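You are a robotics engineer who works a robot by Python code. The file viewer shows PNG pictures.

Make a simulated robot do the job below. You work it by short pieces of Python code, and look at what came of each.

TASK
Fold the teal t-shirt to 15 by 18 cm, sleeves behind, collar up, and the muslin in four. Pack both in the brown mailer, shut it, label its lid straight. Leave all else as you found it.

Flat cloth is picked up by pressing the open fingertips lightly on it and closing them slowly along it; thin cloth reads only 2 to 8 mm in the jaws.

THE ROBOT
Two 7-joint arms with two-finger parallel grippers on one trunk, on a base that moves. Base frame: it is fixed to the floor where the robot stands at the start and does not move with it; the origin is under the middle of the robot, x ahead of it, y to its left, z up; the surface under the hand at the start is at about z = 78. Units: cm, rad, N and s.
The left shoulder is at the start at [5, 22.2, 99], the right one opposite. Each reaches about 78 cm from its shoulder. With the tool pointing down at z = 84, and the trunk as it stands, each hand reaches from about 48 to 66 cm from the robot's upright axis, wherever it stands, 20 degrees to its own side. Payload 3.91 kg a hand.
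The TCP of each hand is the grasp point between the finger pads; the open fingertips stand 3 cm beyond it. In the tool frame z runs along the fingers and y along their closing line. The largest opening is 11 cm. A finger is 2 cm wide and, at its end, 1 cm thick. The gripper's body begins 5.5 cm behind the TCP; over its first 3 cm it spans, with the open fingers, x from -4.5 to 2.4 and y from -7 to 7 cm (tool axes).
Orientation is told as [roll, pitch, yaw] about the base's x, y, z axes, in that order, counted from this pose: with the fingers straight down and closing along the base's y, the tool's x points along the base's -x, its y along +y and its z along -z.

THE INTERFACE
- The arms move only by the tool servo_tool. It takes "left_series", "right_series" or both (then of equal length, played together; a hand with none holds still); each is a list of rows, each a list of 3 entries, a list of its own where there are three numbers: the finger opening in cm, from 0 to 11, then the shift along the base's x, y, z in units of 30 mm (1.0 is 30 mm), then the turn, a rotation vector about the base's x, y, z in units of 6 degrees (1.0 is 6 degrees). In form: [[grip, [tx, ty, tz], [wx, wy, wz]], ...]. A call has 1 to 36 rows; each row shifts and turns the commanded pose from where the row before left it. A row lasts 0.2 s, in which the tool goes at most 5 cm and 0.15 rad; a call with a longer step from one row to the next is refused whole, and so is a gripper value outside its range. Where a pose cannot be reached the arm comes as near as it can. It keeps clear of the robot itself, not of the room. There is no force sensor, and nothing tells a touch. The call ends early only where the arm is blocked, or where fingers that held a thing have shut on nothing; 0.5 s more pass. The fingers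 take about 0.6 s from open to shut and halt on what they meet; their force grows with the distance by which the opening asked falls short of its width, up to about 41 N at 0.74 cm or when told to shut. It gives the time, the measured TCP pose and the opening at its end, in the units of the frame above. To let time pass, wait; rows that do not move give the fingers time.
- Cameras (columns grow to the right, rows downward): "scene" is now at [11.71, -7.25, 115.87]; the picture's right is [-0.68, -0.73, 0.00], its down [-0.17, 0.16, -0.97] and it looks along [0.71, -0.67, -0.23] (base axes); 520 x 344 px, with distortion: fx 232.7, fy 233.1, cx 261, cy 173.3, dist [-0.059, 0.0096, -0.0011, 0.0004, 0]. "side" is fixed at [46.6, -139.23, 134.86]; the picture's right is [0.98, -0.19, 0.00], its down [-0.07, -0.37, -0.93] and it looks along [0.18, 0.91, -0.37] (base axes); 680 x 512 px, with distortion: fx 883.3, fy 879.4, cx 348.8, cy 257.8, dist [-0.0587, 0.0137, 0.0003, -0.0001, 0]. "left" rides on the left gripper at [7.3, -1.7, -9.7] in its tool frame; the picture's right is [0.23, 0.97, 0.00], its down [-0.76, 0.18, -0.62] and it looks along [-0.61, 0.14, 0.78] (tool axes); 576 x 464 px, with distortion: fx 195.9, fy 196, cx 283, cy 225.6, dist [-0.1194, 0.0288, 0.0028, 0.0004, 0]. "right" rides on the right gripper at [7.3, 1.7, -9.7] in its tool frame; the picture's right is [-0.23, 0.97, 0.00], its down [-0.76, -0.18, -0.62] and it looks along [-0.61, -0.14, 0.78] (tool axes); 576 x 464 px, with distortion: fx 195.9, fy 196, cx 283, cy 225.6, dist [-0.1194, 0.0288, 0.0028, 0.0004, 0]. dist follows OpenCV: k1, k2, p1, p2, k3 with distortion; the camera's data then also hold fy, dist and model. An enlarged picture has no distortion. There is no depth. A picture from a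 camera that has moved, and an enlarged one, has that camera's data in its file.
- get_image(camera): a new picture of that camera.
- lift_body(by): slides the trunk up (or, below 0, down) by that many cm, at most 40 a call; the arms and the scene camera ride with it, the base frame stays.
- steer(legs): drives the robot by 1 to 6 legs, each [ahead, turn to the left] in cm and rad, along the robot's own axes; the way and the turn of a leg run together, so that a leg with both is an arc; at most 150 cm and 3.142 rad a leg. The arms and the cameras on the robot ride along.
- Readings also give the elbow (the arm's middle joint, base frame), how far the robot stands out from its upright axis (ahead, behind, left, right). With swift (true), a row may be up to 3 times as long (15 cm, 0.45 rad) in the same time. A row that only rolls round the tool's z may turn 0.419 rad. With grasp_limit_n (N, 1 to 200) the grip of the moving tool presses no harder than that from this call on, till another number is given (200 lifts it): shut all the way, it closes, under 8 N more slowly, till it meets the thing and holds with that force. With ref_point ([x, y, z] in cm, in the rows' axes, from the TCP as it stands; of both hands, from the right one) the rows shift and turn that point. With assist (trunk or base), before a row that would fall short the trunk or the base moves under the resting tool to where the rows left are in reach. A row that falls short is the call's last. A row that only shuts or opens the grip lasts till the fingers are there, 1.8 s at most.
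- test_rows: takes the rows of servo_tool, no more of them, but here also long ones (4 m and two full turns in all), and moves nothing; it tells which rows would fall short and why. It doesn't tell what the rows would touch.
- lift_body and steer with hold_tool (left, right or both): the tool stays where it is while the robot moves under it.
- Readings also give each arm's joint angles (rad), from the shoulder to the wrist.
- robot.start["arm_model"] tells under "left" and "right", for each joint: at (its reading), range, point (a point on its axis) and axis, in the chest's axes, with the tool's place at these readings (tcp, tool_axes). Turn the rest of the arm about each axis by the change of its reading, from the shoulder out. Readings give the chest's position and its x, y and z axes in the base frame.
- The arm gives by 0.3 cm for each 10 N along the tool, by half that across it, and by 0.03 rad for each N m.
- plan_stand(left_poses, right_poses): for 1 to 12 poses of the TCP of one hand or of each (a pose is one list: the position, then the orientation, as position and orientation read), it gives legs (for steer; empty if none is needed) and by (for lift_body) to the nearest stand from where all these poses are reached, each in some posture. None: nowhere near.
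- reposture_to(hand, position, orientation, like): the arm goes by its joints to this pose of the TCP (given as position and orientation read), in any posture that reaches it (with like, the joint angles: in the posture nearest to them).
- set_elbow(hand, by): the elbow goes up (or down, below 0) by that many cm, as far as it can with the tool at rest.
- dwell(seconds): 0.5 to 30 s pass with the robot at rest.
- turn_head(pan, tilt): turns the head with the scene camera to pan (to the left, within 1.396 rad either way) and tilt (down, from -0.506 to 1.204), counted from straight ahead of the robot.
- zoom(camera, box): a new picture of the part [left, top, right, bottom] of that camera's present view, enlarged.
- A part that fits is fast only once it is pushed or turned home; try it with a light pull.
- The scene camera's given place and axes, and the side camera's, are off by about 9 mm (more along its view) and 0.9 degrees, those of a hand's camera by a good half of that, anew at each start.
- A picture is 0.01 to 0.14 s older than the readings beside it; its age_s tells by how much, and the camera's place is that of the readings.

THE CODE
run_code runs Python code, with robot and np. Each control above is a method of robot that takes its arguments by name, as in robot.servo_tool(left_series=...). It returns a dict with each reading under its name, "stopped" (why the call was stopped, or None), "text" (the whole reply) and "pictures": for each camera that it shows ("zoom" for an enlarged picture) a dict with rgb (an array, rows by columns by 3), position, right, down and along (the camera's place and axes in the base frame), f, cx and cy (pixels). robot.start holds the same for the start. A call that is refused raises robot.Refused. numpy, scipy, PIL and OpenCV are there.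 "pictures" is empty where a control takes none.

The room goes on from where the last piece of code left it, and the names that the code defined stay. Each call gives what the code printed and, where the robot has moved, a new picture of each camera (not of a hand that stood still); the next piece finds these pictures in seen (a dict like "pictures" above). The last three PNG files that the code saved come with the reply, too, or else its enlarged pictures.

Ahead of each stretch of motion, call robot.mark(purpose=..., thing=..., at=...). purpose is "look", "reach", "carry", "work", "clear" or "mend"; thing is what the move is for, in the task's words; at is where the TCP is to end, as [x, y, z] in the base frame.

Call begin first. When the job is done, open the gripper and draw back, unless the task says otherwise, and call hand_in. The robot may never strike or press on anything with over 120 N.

Request:
begin()

```text
The code runs in /workdir/runs/start0.
time_s: 0.0
left_position: [39.78, -6.56, 99.99]
left_orientation: [0.002, 0.0, 0.0]
left_opening: 11.0
left_joint angles: [2.115, 0.005, -1.602, 1.278, -1.038, 1.698, -1.843]
left_elbow: [30.5, 20.4, 114.3]
right_position: [37.68, -42.22, 97.91]
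right_orientation: [0.0, -0.002, 0.0]
right_opening: 11.0
right_joint angles: [-0.185, 2.075, 0.367, 1.67, 2.079, -1.66, 0.262]
right_elbow: [9.6, -47.9, 113.41]
trunk travel left (down, up): [-23.2, 25.1]
robot x, y, heading: [0.53, 0.42, -0.002]
stands out: [44.0, 29.0, 29.0, 55.0]
chest position: [0.0, 0.0, 98.98]
chest axes: [[1.0, 0.0, 0.0], [0.0, 1.0, 0.0], [0.0, 0.0, 1.0]]
head pan, tilt: [-0.754, 0.234]
at 0 s; pictures: scene, right, left, side
```

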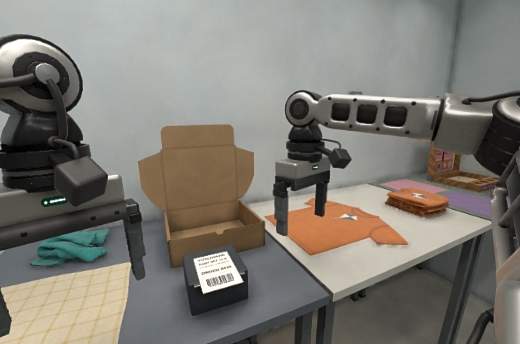

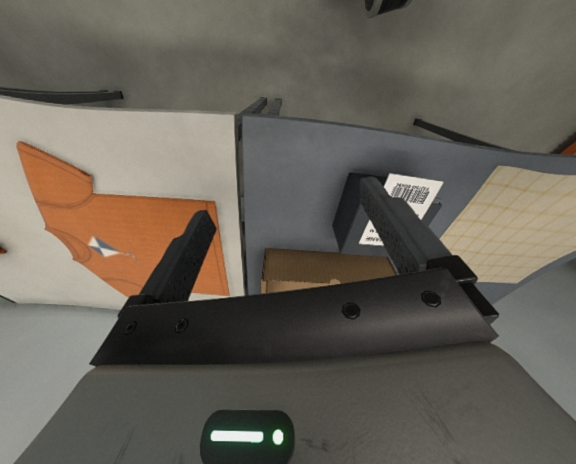

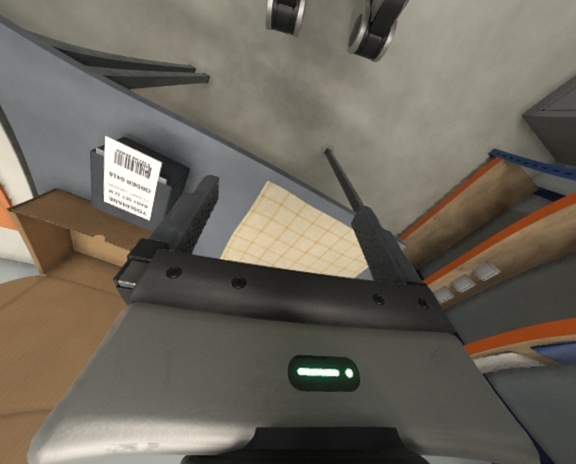

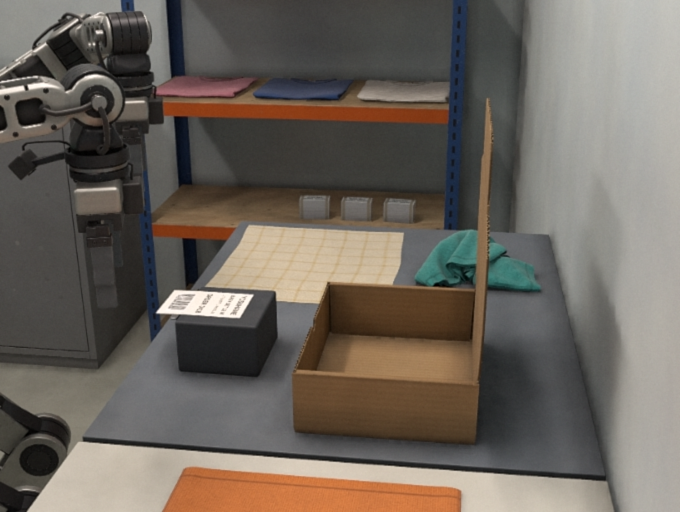

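```python
import json
s=robot.start
print(s.keys())
for k,v in s.items():
    if k not in('pictures',): print(k, v if k!='text' else '')
for c,p in s['pictures'].items():
    print(c,{k:(v if k!='rgb' else v.shape) for k,v in p.items()})
z1=robot.zoom(camera='side',box=[380,190,580,340])
z2=robot.zoom(camera='side',box=[260,80,540,460])
z3=robot.zoom(camera='scene',box=[0,190,160,310])
```

```text
dict_keys(['stopped', 'text', 'time_s', 'left_position', 'left_orientation', 'left_opening', 'left_joint angles', 'left_elbow', 'right_position', 'right_orientation', 'right_opening', 'right_joint angles', 'right_elbow', 'trunk travel left (down, up)', 'robot x, y, heading', 'stands out', 'chest position', 'chest axes', 'head pan, tilt', 'pictures', 'arm_model'])
stopped None
text 
time_s 0.0
left_position [39.78, -6.56, 99.99]
left_orientation [0.002, 0.0, 0.0]
left_opening 11.0
left_joint angles [2.115, 0.005, -1.602, 1.278, -1.038, 1.698, -1.843]
left_elbow [30.5, 20.4, 114.3]
right_position [37.68, -42.22, 97.91]
right_orientation [0.0, -0.002, 0.0]
right_opening 11.0
right_joint angles [-0.185, 2.075, 0.367, 1.67, 2.079, -1.66, 0.262]
right_elbow [9.6, -47.9, 113.41]
trunk travel left (down, up) [-23.2, 25.1]
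robot x, y, heading [0.53, 0.42, -0.002]
stands out [44.0, 29.0, 29.0, 55.0]
chest position [0.0, 0.0, 98.98]
chest axes [[1.0, 0.0, 0.0], [0.0, 1.0, 0.0], [0.0, 0.0, 1.0]]
head pan, tilt [-0.754, 0.234]
arm_model {'left': {'at': [2.11516, 0.00436, -1.60169, 1.27793, -1.03934, 1.69855, -1.8422], 'range': [[-1.15192, 2.96706], [-0.40143, 2.56563], [-2.56563, 2.56563], [0.03491, 2.51327], [-2.86234, 2.86234], [-2.00713, 2.00713], [-3.00197, 3.00197]], 'point': [[5.0, 15.78, 0.0], [5.0, 22.22, 0.0], [12.64, 22.26, 4.62], [30.5, 20.36, 15.36], [34.57, 12.13, 17.53], [39.78, -6.58, 20.01], [39.78, -6.58, 14.51]], 'axis': [[0.0, -1.0, 0.0], [-0.5179, 0.0, 0.8555], [-0.8554, -0.0044, -0.5179], [0.5175, 0.0308, -0.8551], [-0.2659, 0.9557, -0.1264], [0.9634, 0.268, 0.0], [0.0002, -0.0009, 1.0]], 'slides': [False, False, False, False, False, False, False], 'tcp': [39.78, -6.56, 1.01], 'tool_axes': [[-1.0, 0.0001, 0.0002], [0.0001, 1.0, 0.0009], [-0.0002, 0.0009, -1.0]]}, 'right': {'at': [-0.18483, 2.0745, 0.36617, 1.66958, 2.07921, -1.65911, 0.26215], 'range': [[-1.15192, 2.96706], [-0.40143, 2.56563], [-2.56563, 2.56563], [0.03491, 2.51327], [-2.86234, 2.86234], [-2.00713, 2.00713], [-3.00197, 3.00197]], 'point': [[5.0, -15.78, 0.0], [5.0, -22.22, 0.0], [5.79, -30.04, 4.24], [9.59, -47.94, 14.39], [18.83, -47.27, 16.18], [37.66, -42.21, 17.93], [37.67, -42.21, 12.43]], 'axis': [[0.0, -1.0, 0.0], [-0.983, 0.0, 0.1839], [0.0887, -0.8758, 0.4744], [-0.2016, 0.4506, 0.8696], [0.9619, 0.2583, 0.0891], [0.2593, -0.9658, 0.0007], [0.001, -0.0005, -1.0]], 'slides': [False, False, False, False, False, False, False], 'tcp': [37.68, -42.22, -1.07], 'tool_axes': [[-1.0, -0.0003, -0.001], [-0.0003, 1.0, -0.0005], [0.001, -0.0005, -1.0]]}}
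scene {'position': array([ 11.71,  -7.25, 115.87]), 'right': array([-0.6849, -0.7287,  0.    ]), 'down': array([-0.1694,  0.1592, -0.9726]), 'along': array([ 0.7087, -0.6661, -0.2325]), 'f': 232.7, 'cx': 261.0, 'cy': 173.3, 'fy': 233.1, 'dist': array([-0.059 ,  0.0096, -0.0011,  0.0004,  0.    ]), 'model': 'radial', 'age_s': 0.026, 'rgb': (344, 520, 3)}
right {'position': array([ 30.4 , -40.55, 107.68]), 'right': array([2.266e-01, 9.740e-01, 9.000e-04]), 'down': array([ 0.7614, -0.1777,  0.6234]), 'along': array([ 0.6073, -0.1406, -0.7819]), 'f': 195.9, 'cx': 283.0, 'cy': 225.6, 'fy': 196.0, 'dist': array([-0.1194,  0.0288,  0.0028,  0.0004,  0.    ]), 'model': 'radial', 'age_s': 0.033, 'rgb': (464, 576, 3)}
left {'position': array([ 32.47,  -8.32, 109.68]), 'right': array([-0.2277,  0.9738,  0.0022]), 'down': array([0.7619, 0.1768, 0.6231]), 'along': array([ 0.6063,  0.1435, -0.7822]), 'f': 195.9, 'cx': 283.0, 'cy': 225.6, 'fy': 196.0, 'dist': array([-0.1194,  0.0288,  0.0028,  0.0004,  0.    ]), 'model': 'radial', 'age_s': 0.047, 'rgb': (464, 576, 3)}
side {'position': array([  46.6 , -139.23,  134.86]), 'right': array([ 0.9815, -0.1916,  0.    ]), 'down': array([-0.0717, -0.3673, -0.9273]), 'along': array([ 0.1776,  0.9101, -0.3743]), 'f': 883.3, 'cx': 348.8, 'cy': 257.8, 'fy': 879.4, 'dist': array([-0.0587,  0.0137,  0.0003, -0.0001,  0.    ]), 'model': 'radial', 'age_s': 0.067, 'rgb': (512, 680, 3)}
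at 0 s; pictures: 002_zoom.png, 003_zoom.png, 004_zoom.png
```

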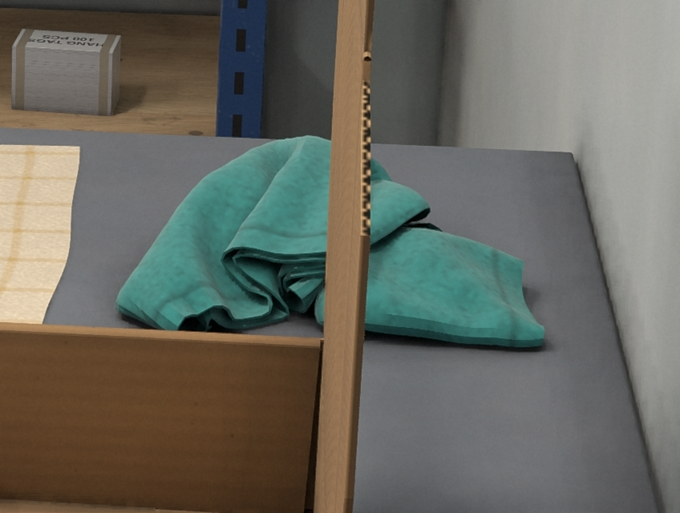

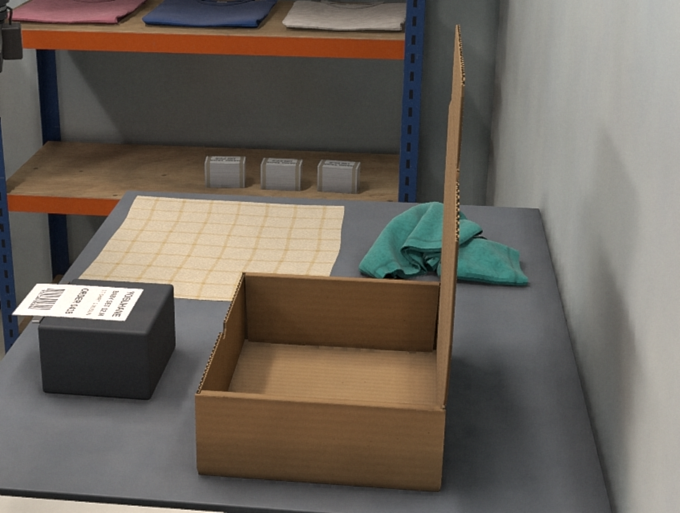

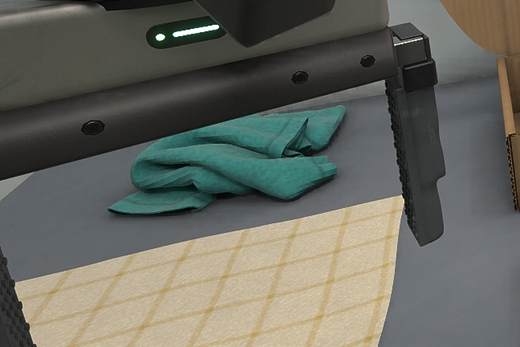

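```python
import cv2, numpy as np
from PIL import Image
from scipy.spatial.transform import Rotation as Rot
def K(p): return np.array([[p['f'],0,p['cx']],[0,p.get('fy',p['f']),p['cy']],[0,0,1.]])
def D(p): 
    d=p.get('dist',None)
    return np.zeros(5) if d is None else np.array(d,float)
def Rm(p): return np.array([p['right'],p['down'],p['along']],float)
def ray(p,u,v):
    n=cv2.undistortPointsIter(np.array([[[u,v]]],float),K(p),D(p),None,None,(cv2.TERM_CRITERIA_COUNT|cv2.TERM_CRITERIA_EPS,100,1e-9))[0,0]
    d=Rm(p).T@np.array([n[0],n[1],1]); return d/np.linalg.norm(d)
def onz(p,u,v,z=78.):
    d=ray(p,u,v); o=np.array(p['position'],float); return o+d*(z-o[2])/d[2]
def proj(p,P):
    P=np.atleast_2d(np.array(P,float)); c=(P-np.array(p['position']))@Rm(p).T
    x=c[:,0]/c[:,2]; y=c[:,1]/c[:,2]; k1,k2,p1,p2,k3=D(p); r2=x*x+y*y
    f=1+k1*r2+k2*r2**2+k3*r2**3
    xd=x*f+2*p1*x*y+p2*(r2+2*x*x); yd=y*f+p1*(r2+2*y*y)+2*p2*x*y
    k=K(p); uv=np.stack([k[0,0]*xd+k[0,2],k[1,1]*yd+k[1,2]],1)
    uv[(c[:,2]<=0)|(r2>6)]=-1e4
    return uv
def tri(*obs):
    A=np.zeros((3,3));b=np.zeros(3);rs=[]
    for p,u,v in obs:
        d=ray(p,u,v);o=np.array(p['position'],float);M=np.eye(3)-np.outer(d,d);A+=M;b+=M@o;rs.append((M,o))
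    X=np.linalg.solve(A,b); return X.round(2),[round(float(np.linalg.norm(M@(X-o))),2) for M,o in rs]
def save(img,name,sc=1):
    im=Image.fromarray(np.asarray(img).astype(np.uint8))
    if sc!=1: im=im.resize((int(im.width*sc),int(im.height*sc)),Image.LANCZOS)
    im.save(name)
def ortho(p,x0,x1,y0,y1,z=78.,s=12,grid=5):
    # picture: up = +x, left = +y
    xs=x1-(np.arange(int((x1-x0)*s))+.5)/s; ys=y1-(np.arange(int((y1-y0)*s))+.5)/s
    X,Y=np.meshgrid(xs,ys,indexing='ij')
    uv=proj(p,np.stack([X.ravel(),Y.ravel(),np.full(X.size,z)],1)).astype(np.float32)
    im=cv2.remap(p['rgb'],uv[:,0].reshape(X.shape),uv[:,1].reshape(X.shape),cv2.INTER_CUBIC).copy()
    if grid:
        ov=im.copy()
        for x in np.arange(np.ceil(x0/grid)*grid,x1,grid):
            r=int((x1-x)*s); cv2.line(ov,(0,r),(im.shape[1],r),(255,255,255),1)
        for y in np.arange(np.ceil(y0/grid)*grid,y1,grid):
            c=int((y1-y)*s); cv2.line(ov,(c,0),(c,im.shape[0]),(255,255,255),1)
        im=cv2.addWeighted(im,.75,ov,.25,0)
        for x in np.arange(np.ceil(x0/grid)*grid,x1,grid):
            cv2.putText(im,'%g'%x,(1,int((x1-x)*s)+4),0,.4,(255,255,0),1)
        for y in np.arange(np.ceil(y0/grid)*grid,y1,grid):
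            cv2.putText(im,'%g'%y,(int((y1-y)*s)-9,11),0,.4,(255,255,0),1)
    return im
def zoom(cam,box): 
    r=robot.zoom(camera=cam,box=box); return r['pictures']['zoom']
def pic(cam): return robot.get_image(camera=cam)['pictures'][cam]
P0=s['pictures']
save(ortho(P0['side'],20,100,-60,50,s=8),'o_side.png')
save(ortho(P0['scene'],20,100,-90,40,s=7),'o_scene.png')
zb=zoom('scene',[120,110,290,290]); save(zb['rgb'],'zb.png',1.6)
```

```text
at 0 s; pictures: o_side.png, o_scene.png, zb.png
```

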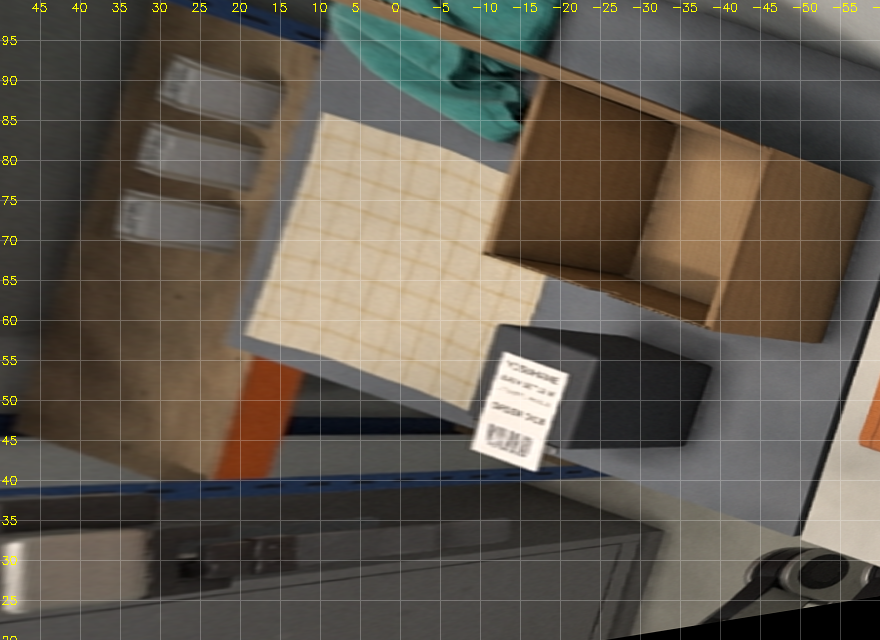

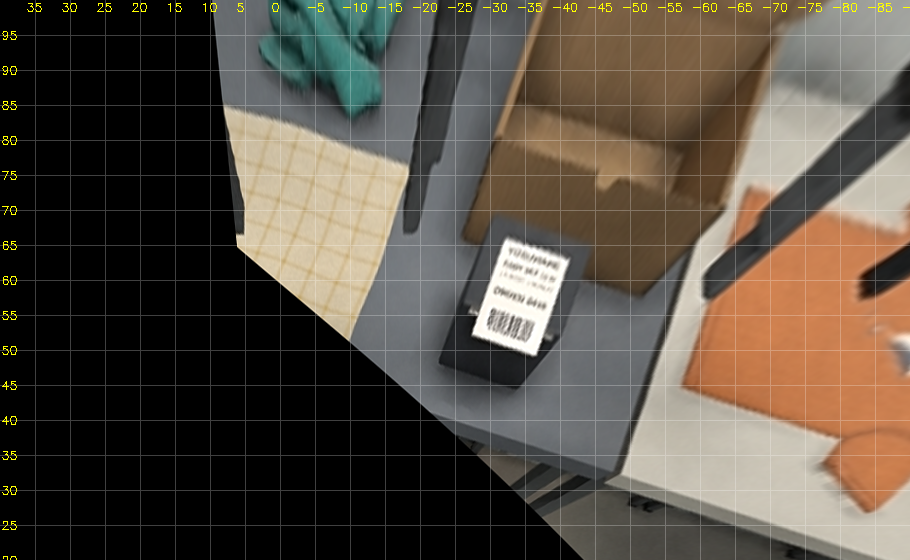

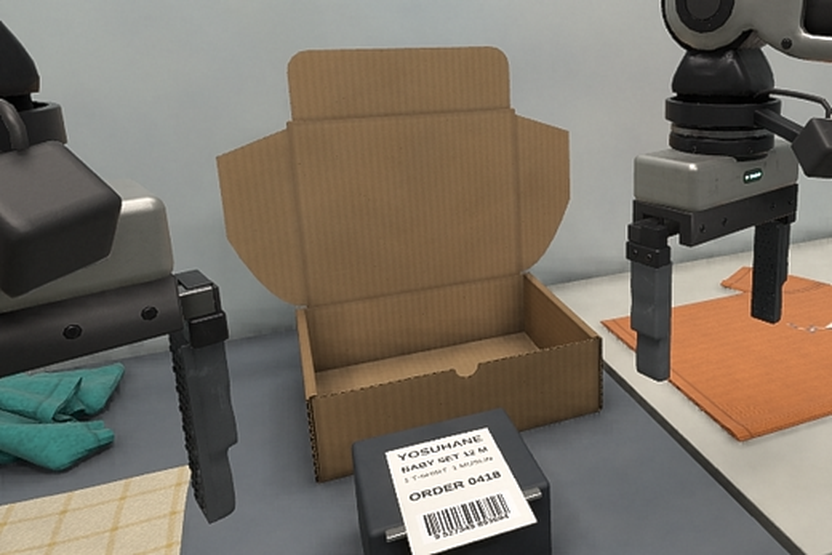

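```python
sd=P0['side']; sc=P0['scene']
for n,uv in dict(FR=(84,437),FL=(240,222),BL=(549,235),BR=(606,476)).items(): print(n,onz(sd,*uv).round(1))
z=zoom('scene',[250,160,470,290]); save(z['rgb'],'a.png',1.8)
z=zoom('side',[270,260,500,450]); save(z['rgb'],'b.png',1.4); zs_box=z
z=zoom('side',[140,270,290,390]); save(z['rgb'],'c.png',1.4); zs_lab=z
```

```text
FR [ 33.2 -49.3  78. ]
FL [56.7 21.1 78. ]
BL [112.   3.  78.]
BR [ 88.6 -67.8  78. ]
at 0 s; pictures: a.png, b.png, c.png
```

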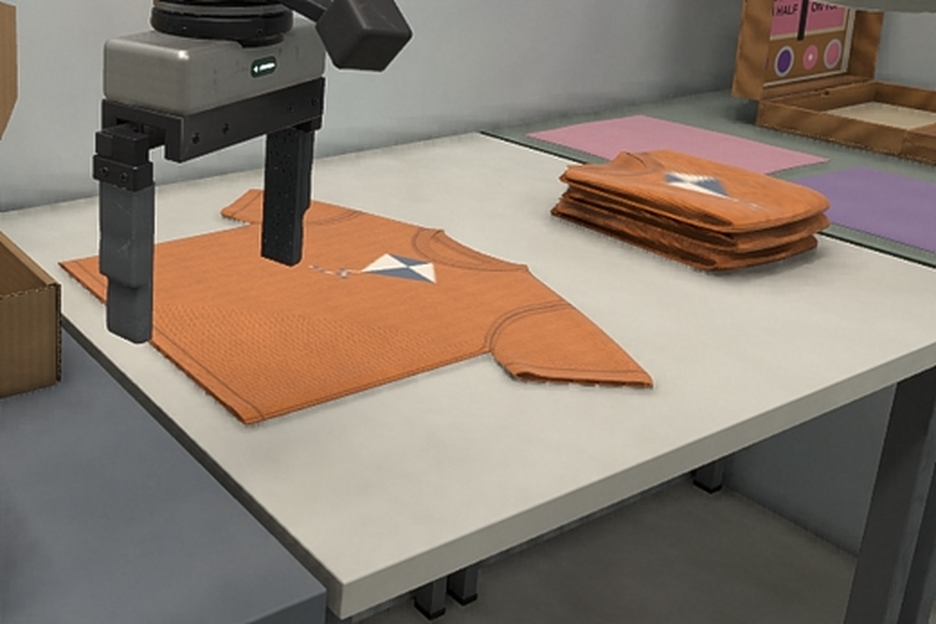

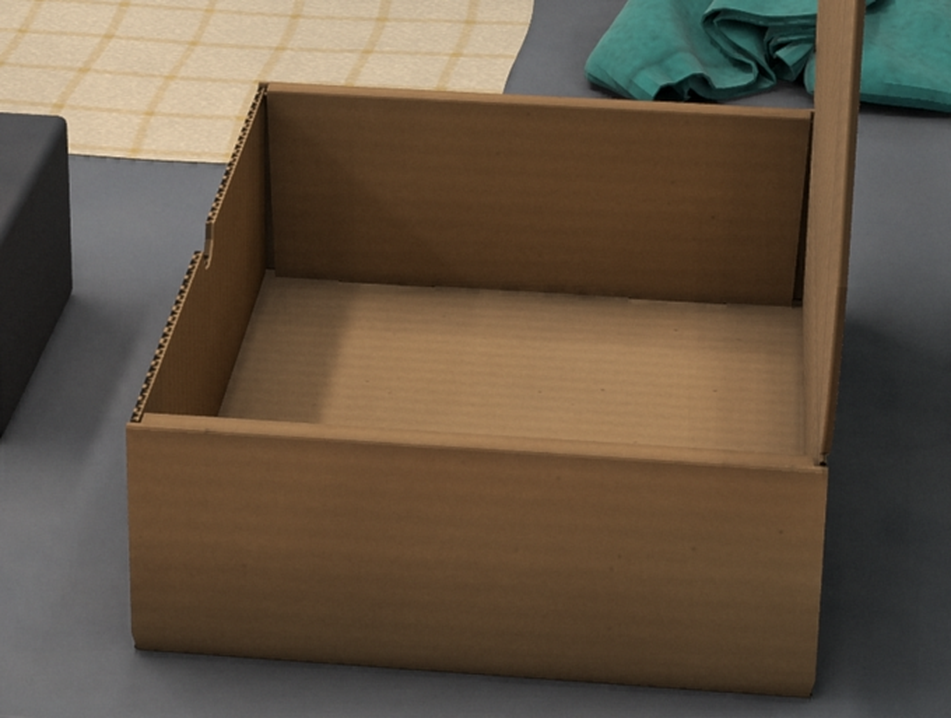

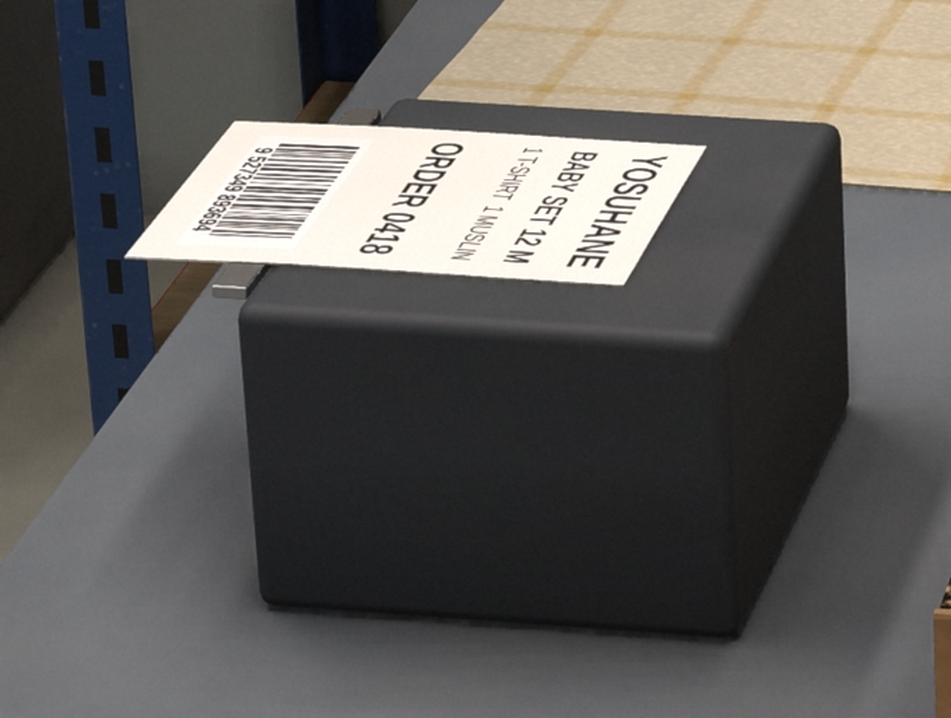

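```python
A=np.radians(-18.4); RT=Rot.from_euler('z',A).as_matrix()   # table->base
def B(p): return RT@np.array(p,float)
def T(p): return RT.T@np.array(p,float)
def tp(p):
    q=dict(p); 
    for k in('position','right','down','along'): q[k]=T(p[k])
    return q
AM=s['arm_model']
def fk(h,q,allp=False):
    m=AM[h]; R=np.eye(3); t=np.zeros(3); pts=[];axs=[]
    for i in range(7):
        p=R@np.array(m['point'][i])+t; a=R@np.array(m['axis'][i]); a/=np.linalg.norm(a)
        pts.append(p);axs.append(a)
        Ri=cv2.Rodrigues(a*(q[i]-m['at'][i]))[0]; R=Ri@R; t=Ri@(t-p)+p
    X=R@np.array(m['tcp'])+t; Rt=R@np.array(m['tool_axes']).T
    return (X,Rt,np.array(pts),np.array(axs)) if allp else (X,Rt)
for h in('left','right'):
    m=AM[h]; P=np.array(m['point']); print(h,np.linalg.norm(np.diff(P,axis=0),axis=1), np.linalg.norm(P[3]-P[1]),np.linalg.norm(P[5]-P[3]),np.linalg.norm(np.array(m['tcp'])-P[5]))
    X,Rt,pts,axs=fk(h,np.zeros(7),True); print(X.round(1),Rt.round(2),pts.round(1),axs.round(2))
for y in(-5,-10,-15):
    for uv in[(70,440),(42,460),(0,395)]:
        d=ray(sd,*uv);o=sd['position'];print(y,uv,(o+d*(y-o[1])/d[1]).round(1))
z=zoom('side',[0,340,170,512]); 
z=zoom('left',[200,0,460,200])
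```

```text
left [ 6.44        8.92835931 20.92694913  9.43433622 19.57954545  5.5       ] 29.82682014563403 28.87047800089219 19.000010526312874
[  5.   22.2 -77.6] [[-1. -0. -0.]
 [-0.  1. -0.]
 [ 0. -0. -1.]] [[  5.   15.8   0. ]
 [  5.   22.2   0. ]
 [  5.   22.2  -8.9]
 [  7.   22.2 -29.8]
 [  5.   22.2 -39. ]
 [  5.   22.2 -58.6]
 [  5.   22.2 -64.1]] [[ 0. -1.  0.]
 [ 1.  0.  0.]
 [-0. -0.  1.]
 [ 0. -1.  0.]
 [-0.  0.  1.]
 [ 0. -1.  0.]
 [ 0.  0.  1.]]
right [ 6.44        8.9305151  20.92540322  9.43560279 19.57638884  5.50000909] 29.82714535452563 28.866752501796938 19.00001315789018
[  5.  -22.2 -77.6] [[-1.  0. -0.]
 [ 0.  1.  0.]
 [ 0.  0. -1.]] [[  5.  -15.8   0. ]
 [  5.  -22.2   0. ]
 [  5.  -22.2  -8.9]
 [  7.  -22.2 -29.8]
 [  5.  -22.2 -39. ]
 [  5.  -22.2 -58.6]
 [  5.  -22.2 -64.1]] [[ 0. -1.  0.]
 [-1.  0.  0.]
 [-0.  0. -1.]
 [-0. -1. -0.]
 [-0.  0. -1.]
 [-0. -1. -0.]
 [-0.  0. -1.]]
-5 (70, 440) [24.1 -5.  49.6]
-5 (42, 460) [19.  -5.  46.1]
-5 (0, 395) [14.  -5.  59.6]
-10 (70, 440) [ 25.  -10.   52.8]
-10 (42, 460) [ 20.  -10.   49.4]
-10 (0, 395) [ 15.3 -10.   62.4]
-15 (70, 440) [ 25.8 -15.   56. ]
-15 (42, 460) [ 21.1 -15.   52.8]
-15 (0, 395) [ 16.5 -15.   65.2]
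at 0 s; pictures: 009_zoom.png, 010_zoom.png
```

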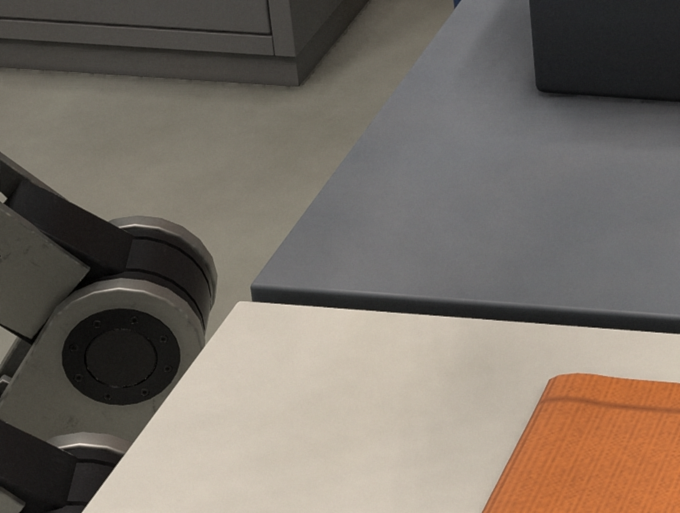

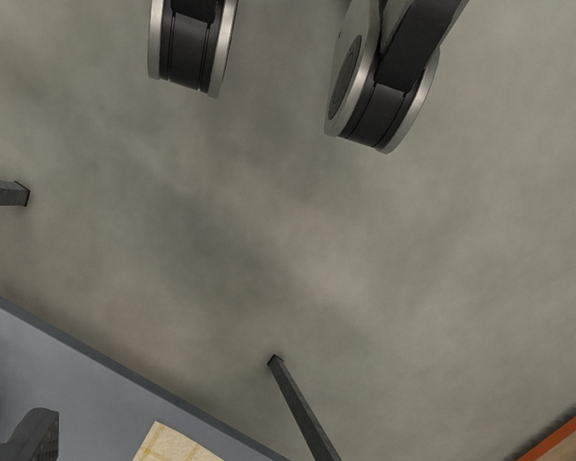

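```python
print('leg FL',T(onz(P0['left'],326,151,0)).round(1),'leg FR',T(onz(P0['left'],207,78,0)).round(1),T(onz(P0['left'],192,68,0)).round(1))
print('leg FL',T(onz(P0['right'],416,121,0)).round(1),'leg FR',T(onz(P0['right'],277,99,0)).round(1))
save(ortho(tp(sc),40,110,-85,-25,s=12),'a.png')
robot.mark(purpose='look',thing='teal t-shirt and muslin on the table',at=[39.78,-6.56,99.99])
r=robot.lift_body(by=18)
r=robot.turn_head(pan=0.0,tilt=0.95)
print(r['text'])
```

```text
leg FL [49.6 40.8  0. ] leg FR [ 50.4 -29.1   0. ] [ 49.9 -36.8   0. ]
leg FL [50.6 42.1  0. ] leg FR [ 49.8 -30.9   0. ]
time_s: 4.3
left_position: [39.78, -6.56, 117.95]
left_orientation: [0.002, 0.0, 0.0]
left_opening: 11.0
left_joint angles: [2.115, 0.003, -1.6, 1.278, -1.038, 1.7, -1.843]
left_elbow: [30.5, 20.3, 132.31]
right_position: [37.67, -42.18, 115.89]
right_orientation: [0.0, -0.002, 0.0]
right_opening: 11.0
right_joint angles: [-0.183, 2.075, 0.367, 1.67, 2.08, -1.66, 0.262]
right_elbow: [9.6, -47.9, 131.3]
trunk travel left (down, up): [-41.2, 7.1]
robot x, y, heading: [0.53, 0.42, -0.002]
stands out: [44.0, 29.0, 29.0, 55.0]
chest position: [0.0, -0.0, 116.91]
chest axes: [[1.0, 0.0, 0.0], [0.0, 1.0, 0.0], [0.0, 0.0, 1.0]]
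head pan, tilt: [0.0, 0.948]
at 4 s; pictures: scene, right, left, side, a.png
```

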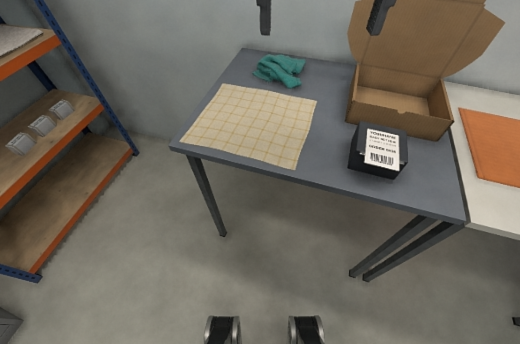

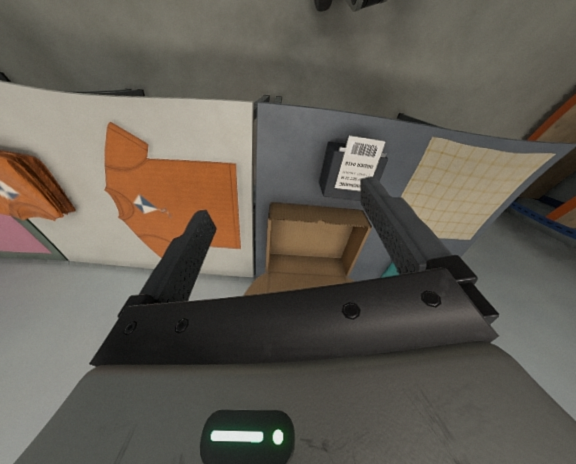

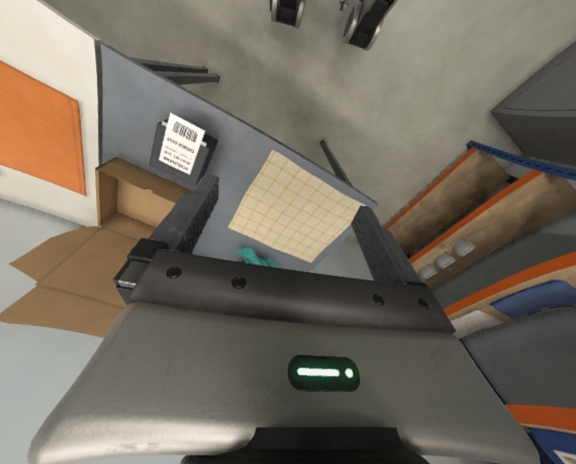

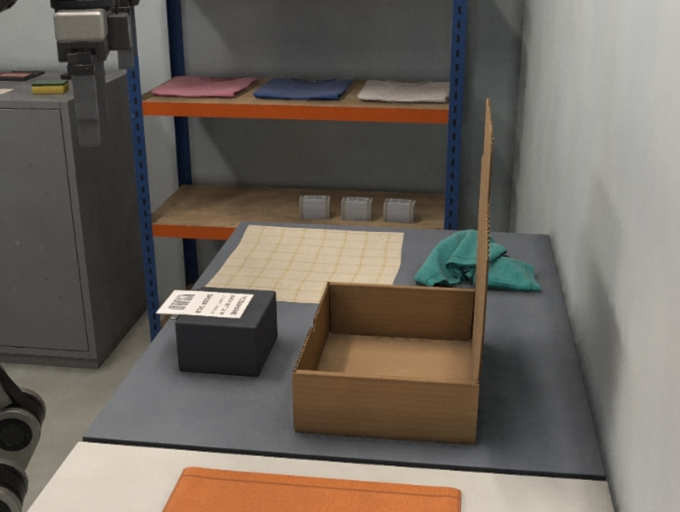

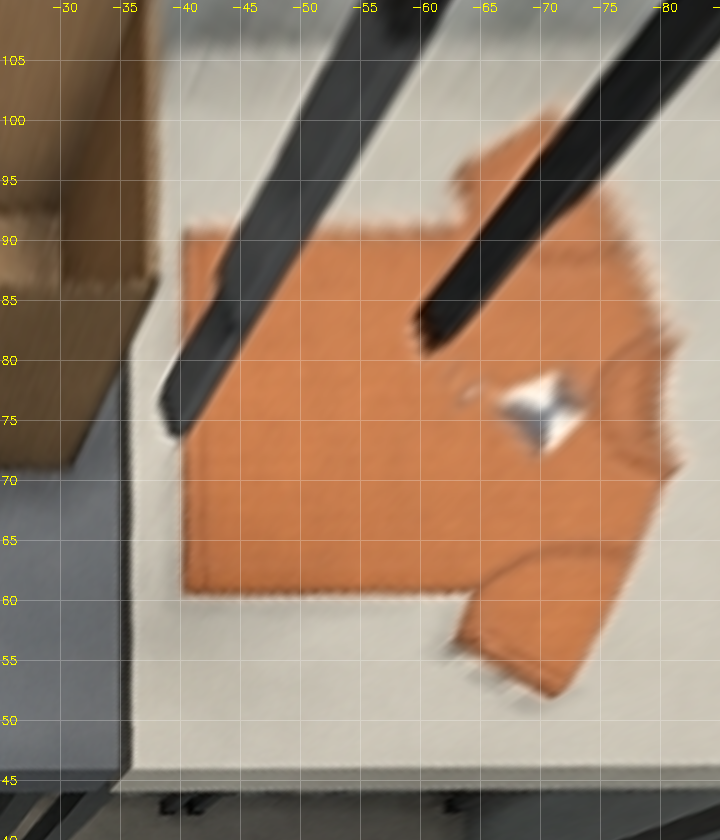

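```python
sc1=seen['scene']; print(sc1['position'],sc1['along'])
z=zoom('scene',[160,35,340,175]); save(ortho(tp(z),42,110,-10,45,s=14),'a.png')
z=zoom('scene',[240,45,320,95]); save(z['rgb'],'b.png',1.8)
z=zoom('scene',[330,0,510,190]); save(z['rgb'],'c.png',1.8)
print(T(onz(sc1,224,237,0)),T(onz(sc1,352,277,0)))
print(T(onz(sc1,224,317,45)),T(onz(sc1,305,317,45)))
```

```text
[ 1.2030e+01 -1.0000e-02  1.2687e+02] [ 5.830e-01 -2.000e-04 -8.125e-01]
[49.30876051 38.37427709  0.        ] [ 50.09111321 -32.90225449   0.        ]
[12.38253534 16.02592059 45.        ] [20.17455971 -7.45743386 45.        ]
at 4 s; pictures: a.png, b.png, c.png
```

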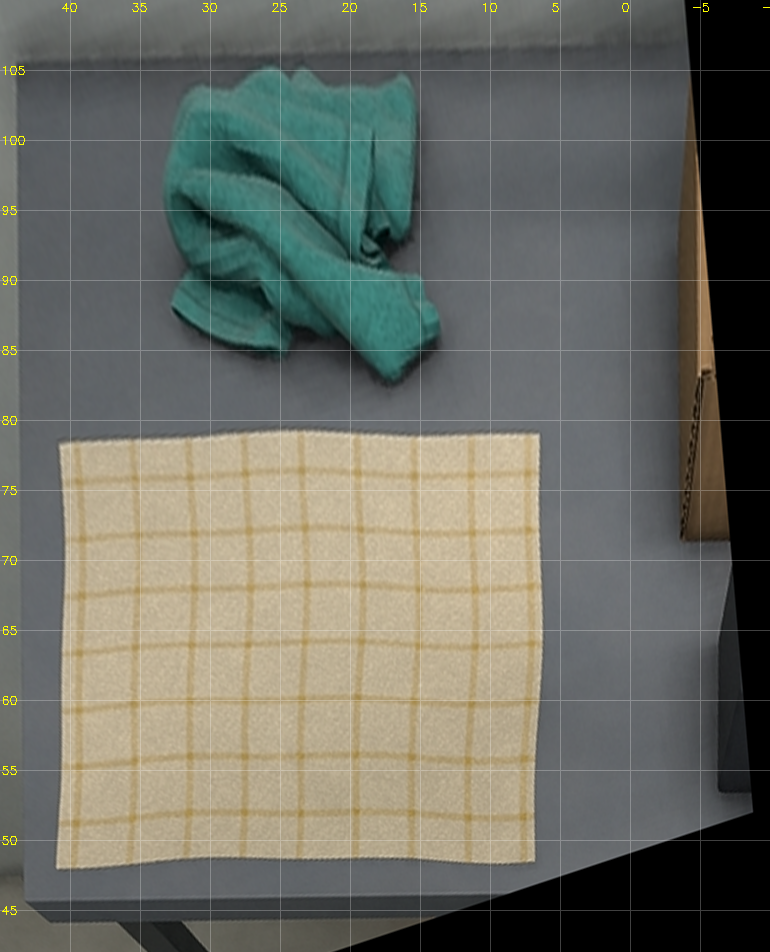

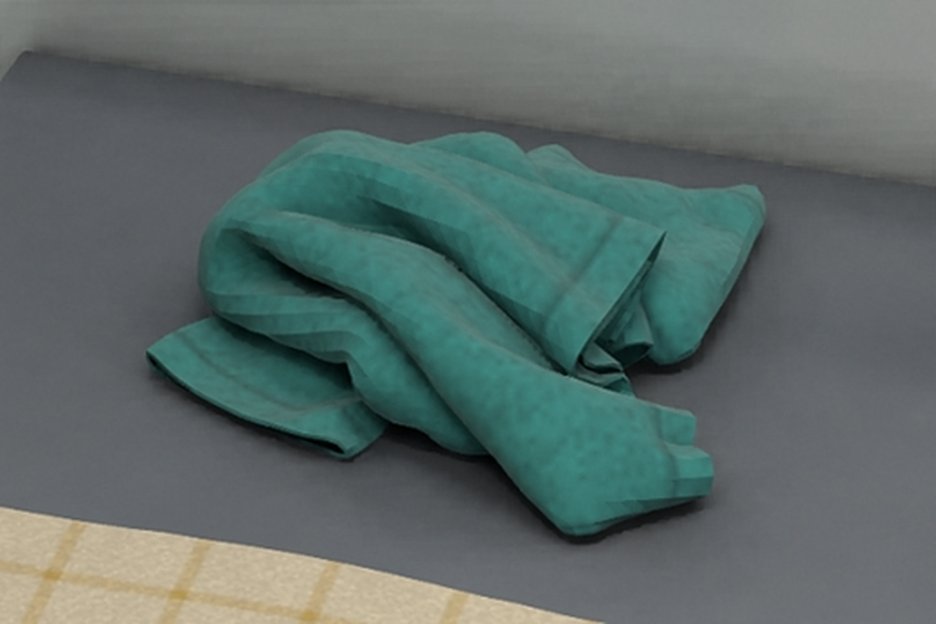

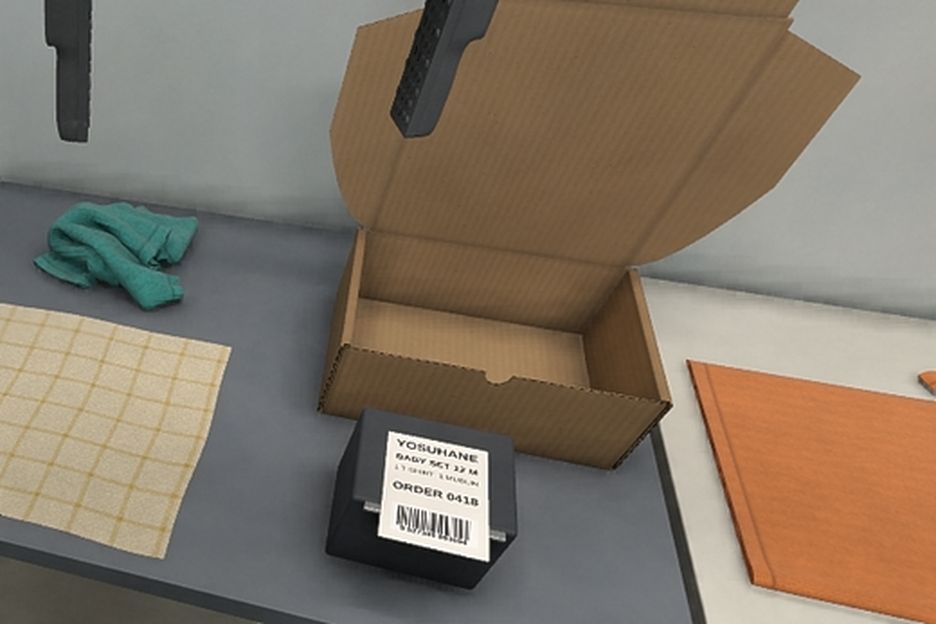

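```python
from scipy.optimize import least_squares
R0=np.diag([-1.,1,-1])
def ori(yaw=0,tilt=0,tdir=0):
    # degrees, table frame. yaw about z; then fingers lean by tilt so that they point toward heading tdir
    ax=np.array([np.sin(np.radians(tdir)),-np.cos(np.radians(tdir)),0])
    return Rot.from_rotvec(ax*np.radians(tilt)).as_matrix()@Rot.from_euler('z',yaw,degrees=True).as_matrix()@R0
print(ori(0,30,0)[:,2])
def ik(h,X,R,q0=None,n=6,margin=0.05):
    rg=np.array(AM[h]['range']); lo=rg[:,0]+margin; hi=rg[:,1]-margin; best=None
    rs=np.random.RandomState(0)
    for i in range(n):
        q=np.array(q0,float) if (q0 is not None and i==0) else (np.array([.3,.6,0,1.3,0,-1.2,0])+rs.randn(7)*np.array([.6,.5,.8,.4,1.2,.8,1.5]))
        q=np.clip(q,lo+1e-3,hi-1e-3)
        for it in range(60):
            x,r,pts,axs=fk(h,q,True)
            e=np.r_[X-x,20*cv2.Rodrigues(R@r.T)[0].ravel()]
            if np.linalg.norm(e)<.02: break
            J=np.vstack([np.cross(axs,x-pts).T,20*axs.T])
            dq=J.T@np.linalg.solve(J@J.T+2*np.eye(6),e)
            act=((q<=lo+1e-6)&(dq<0))|((q>=hi-1e-6)&(dq>0))
            if act.any():
                J[:,act]=0; dq=J.T@np.linalg.solve(J@J.T+2*np.eye(6),e)
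            q=np.clip(q+dq*min(1,.4/max(abs(dq).max(),1e-9)),lo,hi)
        c=np.linalg.norm(e)
        if best is None or c<best[0]: best=(c,q)
        if c<.05: break
    return best
for cz in(108,117):
  for tilt in(0,30):
    print('chest',cz,'tilt',tilt)
    for y in(37,22,10,-5,-15):
        print(y,''.join(' %d:%s'%(x,'ok' if ik('left',np.array([x,y,81-cz]),ori(90,tilt,0))[0]<.1 else '--') for x in(18,22,26,30,40,50,54,58,62,66,70)))
```

```text
[ 0.5        0.        -0.8660254]
chest 108 tilt 0
37  18:-- 22:ok 26:ok 30:ok 40:ok 50:ok 54:ok 58:ok 62:-- 66:-- 70:--
22  18:-- 22:-- 26:-- 30:ok 40:ok 50:ok 54:ok 58:ok 62:ok 66:-- 70:--
10  18:-- 22:-- 26:ok 30:-- 40:ok 50:ok 54:ok 58:ok 62:-- 66:-- 70:--
-5  18:ok 22:ok 26:ok 30:ok 40:ok 50:ok 54:ok 58:-- 62:-- 66:-- 70:--
-15  18:ok 22:ok 26:ok 30:ok 40:ok 50:-- 54:-- 58:-- 62:-- 66:-- 70:--
chest 108 tilt 30
37  18:-- 22:-- 26:-- 30:ok 40:ok 50:ok 54:ok 58:ok 62:ok 66:ok 70:ok
22  18:-- 22:-- 26:-- 30:-- 40:ok 50:ok 54:ok 58:ok 62:ok 66:ok 70:ok
10  18:-- 22:-- 26:-- 30:-- 40:ok 50:ok 54:ok 58:ok 62:ok 66:ok 70:ok
-5  18:ok 22:ok 26:ok 30:ok 40:ok 50:ok 54:ok 58:ok 62:ok 66:-- 70:--
-15  18:-- 22:-- 26:ok 30:ok 40:ok 50:ok 54:ok 58:-- 62:-- 66:-- 70:--
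chest 117 tilt 0
37  18:ok 22:ok 26:ok 30:ok 40:ok 50:ok 54:ok 58:ok 62:-- 66:-- 70:--
22  18:-- 22:ok 26:ok 30:ok 40:ok 50:ok 54:ok 58:ok 62:-- 66:-- 70:--
10  18:ok 22:ok 26:ok 30:ok 40:ok 50:ok 54:ok 58:ok 62:-- 66:-- 70:--
-5  18:ok 22:ok 26:ok 30:ok 40:ok 50:ok 54:ok 58:-- 62:-- 66:-- 70:--
-15  18:ok 22:ok 26:ok 30:ok 40:ok 50:-- 54:-- 58:-- 62:-- 66:-- 70:--
chest 117 tilt 30
37  18:ok 22:ok 26:ok 30:ok 40:ok 50:ok 54:ok 58:ok 62:ok 66:ok 70:--
22  18:-- 22:-- 26:-- 30:ok 40:ok 50:ok 54:ok 58:ok 62:ok 66:ok 70:--
10  18:ok 22:ok 26:ok 30:ok 40:ok 50:ok 54:ok 58:ok 62:ok 66:ok 70:--
-5  18:ok 22:ok 26:ok 30:ok 40:ok 50:ok 54:ok 58:ok 62:ok 66:-- 70:--
-15  18:ok 22:ok 26:ok 30:ok 40:ok 50:ok 54:-- 58:-- 62:-- 66:-- 70:--
at 4 s; pictures: none, as the robot has not moved
```

```python
ST={}
def upd(r):
    ST.update({k:v for k,v in r.items() if k not in('pictures',)}); return r
def pose(h):
    X=T(ST[h+'_position']); R=RT.T@Rot.from_euler('xyz',ST[h+'_orientation']).as_matrix()@R0
    return X,R
def show():
    for h in('left','right'):
        X,R=pose(h); print(h,X.round(2),'z',R[:,2].round(3),'y',R[:,1].round(3),'open',ST[h+'_opening'],'q',np.round(ST[h+'_joint angles'],2),'elb',T(ST[h+'_elbow']).round(0))
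    b=ST['robot x, y, heading']; print('base',T([b[0],b[1],0]).round(1)[:2],round(np.degrees(b[2]-A),1),'chest',T(ST['chest position']).round(1),'t',ST['time_s'],'stopped',ST['stopped'])
tg=B([26,16.5,0]); d=tg[:2]-np.array([.53,.42]); th=np.arctan2(d[1],d[0]); print(th,np.linalg.norm(d))
robot.mark(purpose='reach',thing='muslin',at=B([50,38,95]).tolist())
r=upd(robot.steer(legs=[[0,float(th)],[float(np.linalg.norm(d)),0],[0,float(A-th)]]))
print(r['text']); show()
```

```text
0.23508818126507294 30.179097549602186
time_s: 9.0
left_position: [64.19, -11.68, 118.01]
left_orientation: [0.002, 0.0, -0.314]
left_opening: 11.0
left_joint angles: [2.115, 0.003, -1.599, 1.274, -1.04, 1.702, -1.843]
left_elbow: [63.7, 16.8, 132.3]
right_position: [51.17, -44.91, 115.89]
right_orientation: [0.0, -0.002, -0.314]
right_opening: 11.0
right_joint angles: [-0.185, 2.075, 0.367, 1.669, 2.08, -1.66, 0.262]
right_elbow: [22.7, -41.6, 131.3]
trunk travel left (down, up): [-41.1, 7.1]
robot x, y, heading: [28.5, 7.05, -0.312]
stands out: [44.0, 29.0, 29.0, 55.0]
chest position: [28.41, 6.91, 116.91]
chest axes: [[0.9508, -0.3098, 0.0001], [0.3098, 0.9508, 0.0002], [-0.0001, -0.0001, 1.0]]
head pan, tilt: [0.0, 0.948]
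left [ 64.6    9.18 118.01] z [-0.     0.002 -1.   ] y [-0.007  1.     0.002] open 11.0 q [ 2.12  0.   -1.6   1.27 -1.04  1.7  -1.84] elb [ 55.  36. 132.]
right [ 62.73 -26.46 115.89] z [ 0.002  0.    -1.   ] y [-0.007  1.     0.   ] open 11.0 q [-0.18  2.08  0.37  1.67  2.08 -1.66  0.26] elb [ 35. -32. 131.]
base [24.8 15.7] 0.5 chest [ 24.8  15.5 116.9] t 9.0 stopped None
at 9 s; pictures: scene, right, left, side
```

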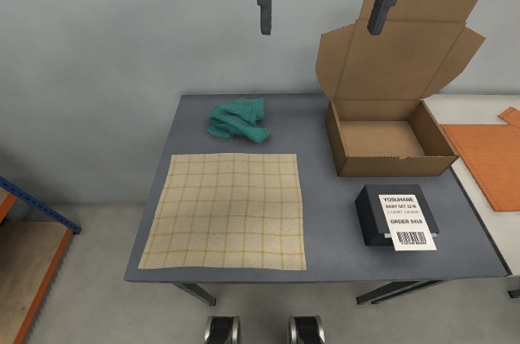

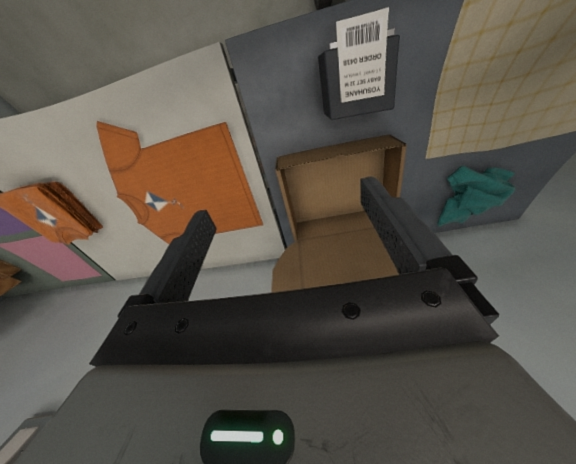

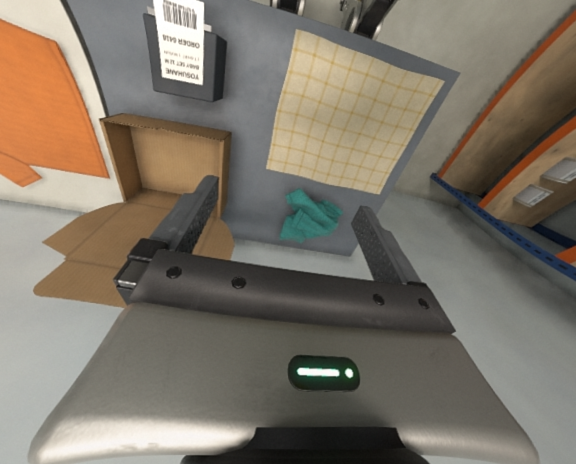

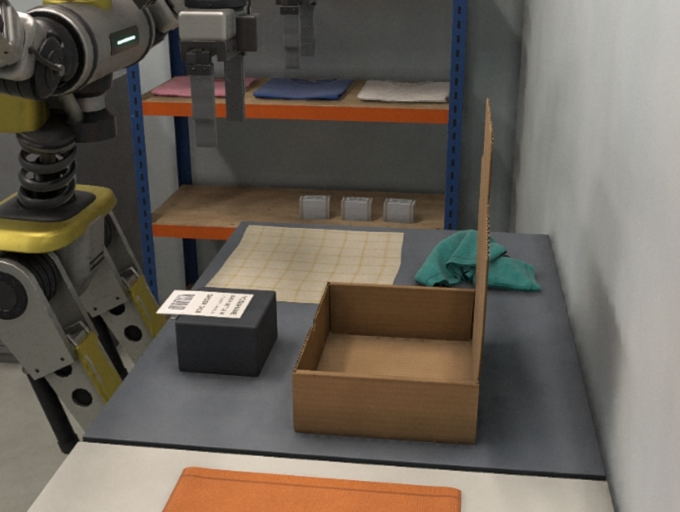

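```python
import os,glob
print(sorted(os.listdir('.')))
S2={k:dict(v) for k,v in seen.items()}
im=Image.open(sorted(glob.glob('*left*.png'))[-1]); print(im.info)
zm=zoom('scene',[125,140,325,280]); zs=zoom('side',[190,210,420,320])
ims=[ortho(tp(p),42,85,0,47,s=8) for p in (zm,sc1,S2['left'],S2['right'],P0['right'],zs)]
save(np.vstack([np.hstack(ims[:3]),np.hstack(ims[3:])]),'a.png')
```

```text
['.link', '.mark', '.new', '.shown', 'a.png', 'b.png', 'c.png', 'now.json', 'o_scene.png', 'o_side.png', 'pics', 'printed.txt', 'zb.png']
Traceback (most recent call last):
  File "code9", line 5, in <module>
    im=Image.open(sorted(glob.glob('*left*.png'))[-1]); print(im.info)
                  ~~~~~~~~~~~~~~~~~~~~~~~~~~~~~~~^^^^
IndexError: list index out of range
at 9 s; pictures: none, as the robot has not moved
```

```python
zm=zoom('scene',[125,140,325,280]); zs=zoom('side',[190,210,420,320])
ims=[ortho(tp(p),42,85,0,47,s=8) for p in (zm,sc1,S2['left'],S2['right'],P0['right'],zs)]
save(np.vstack([np.hstack(ims[:3]),np.hstack(ims[3:])]),'a.png')
print({k:v for k,v in zm.items() if k!='rgb'})
```

```text
{'position': array([ 39.84,   3.18, 126.86]), 'right': array([-3.100e-01, -9.507e-01, -2.000e-04]), 'down': array([-0.7724,  0.252 , -0.583 ]), 'along': array([ 0.5543, -0.1806, -0.8125]), 'f': 559.8, 'cx': 350.9, 'cy': 81.3, 'age_s': 0.036}
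at 9 s; pictures: a.png
```

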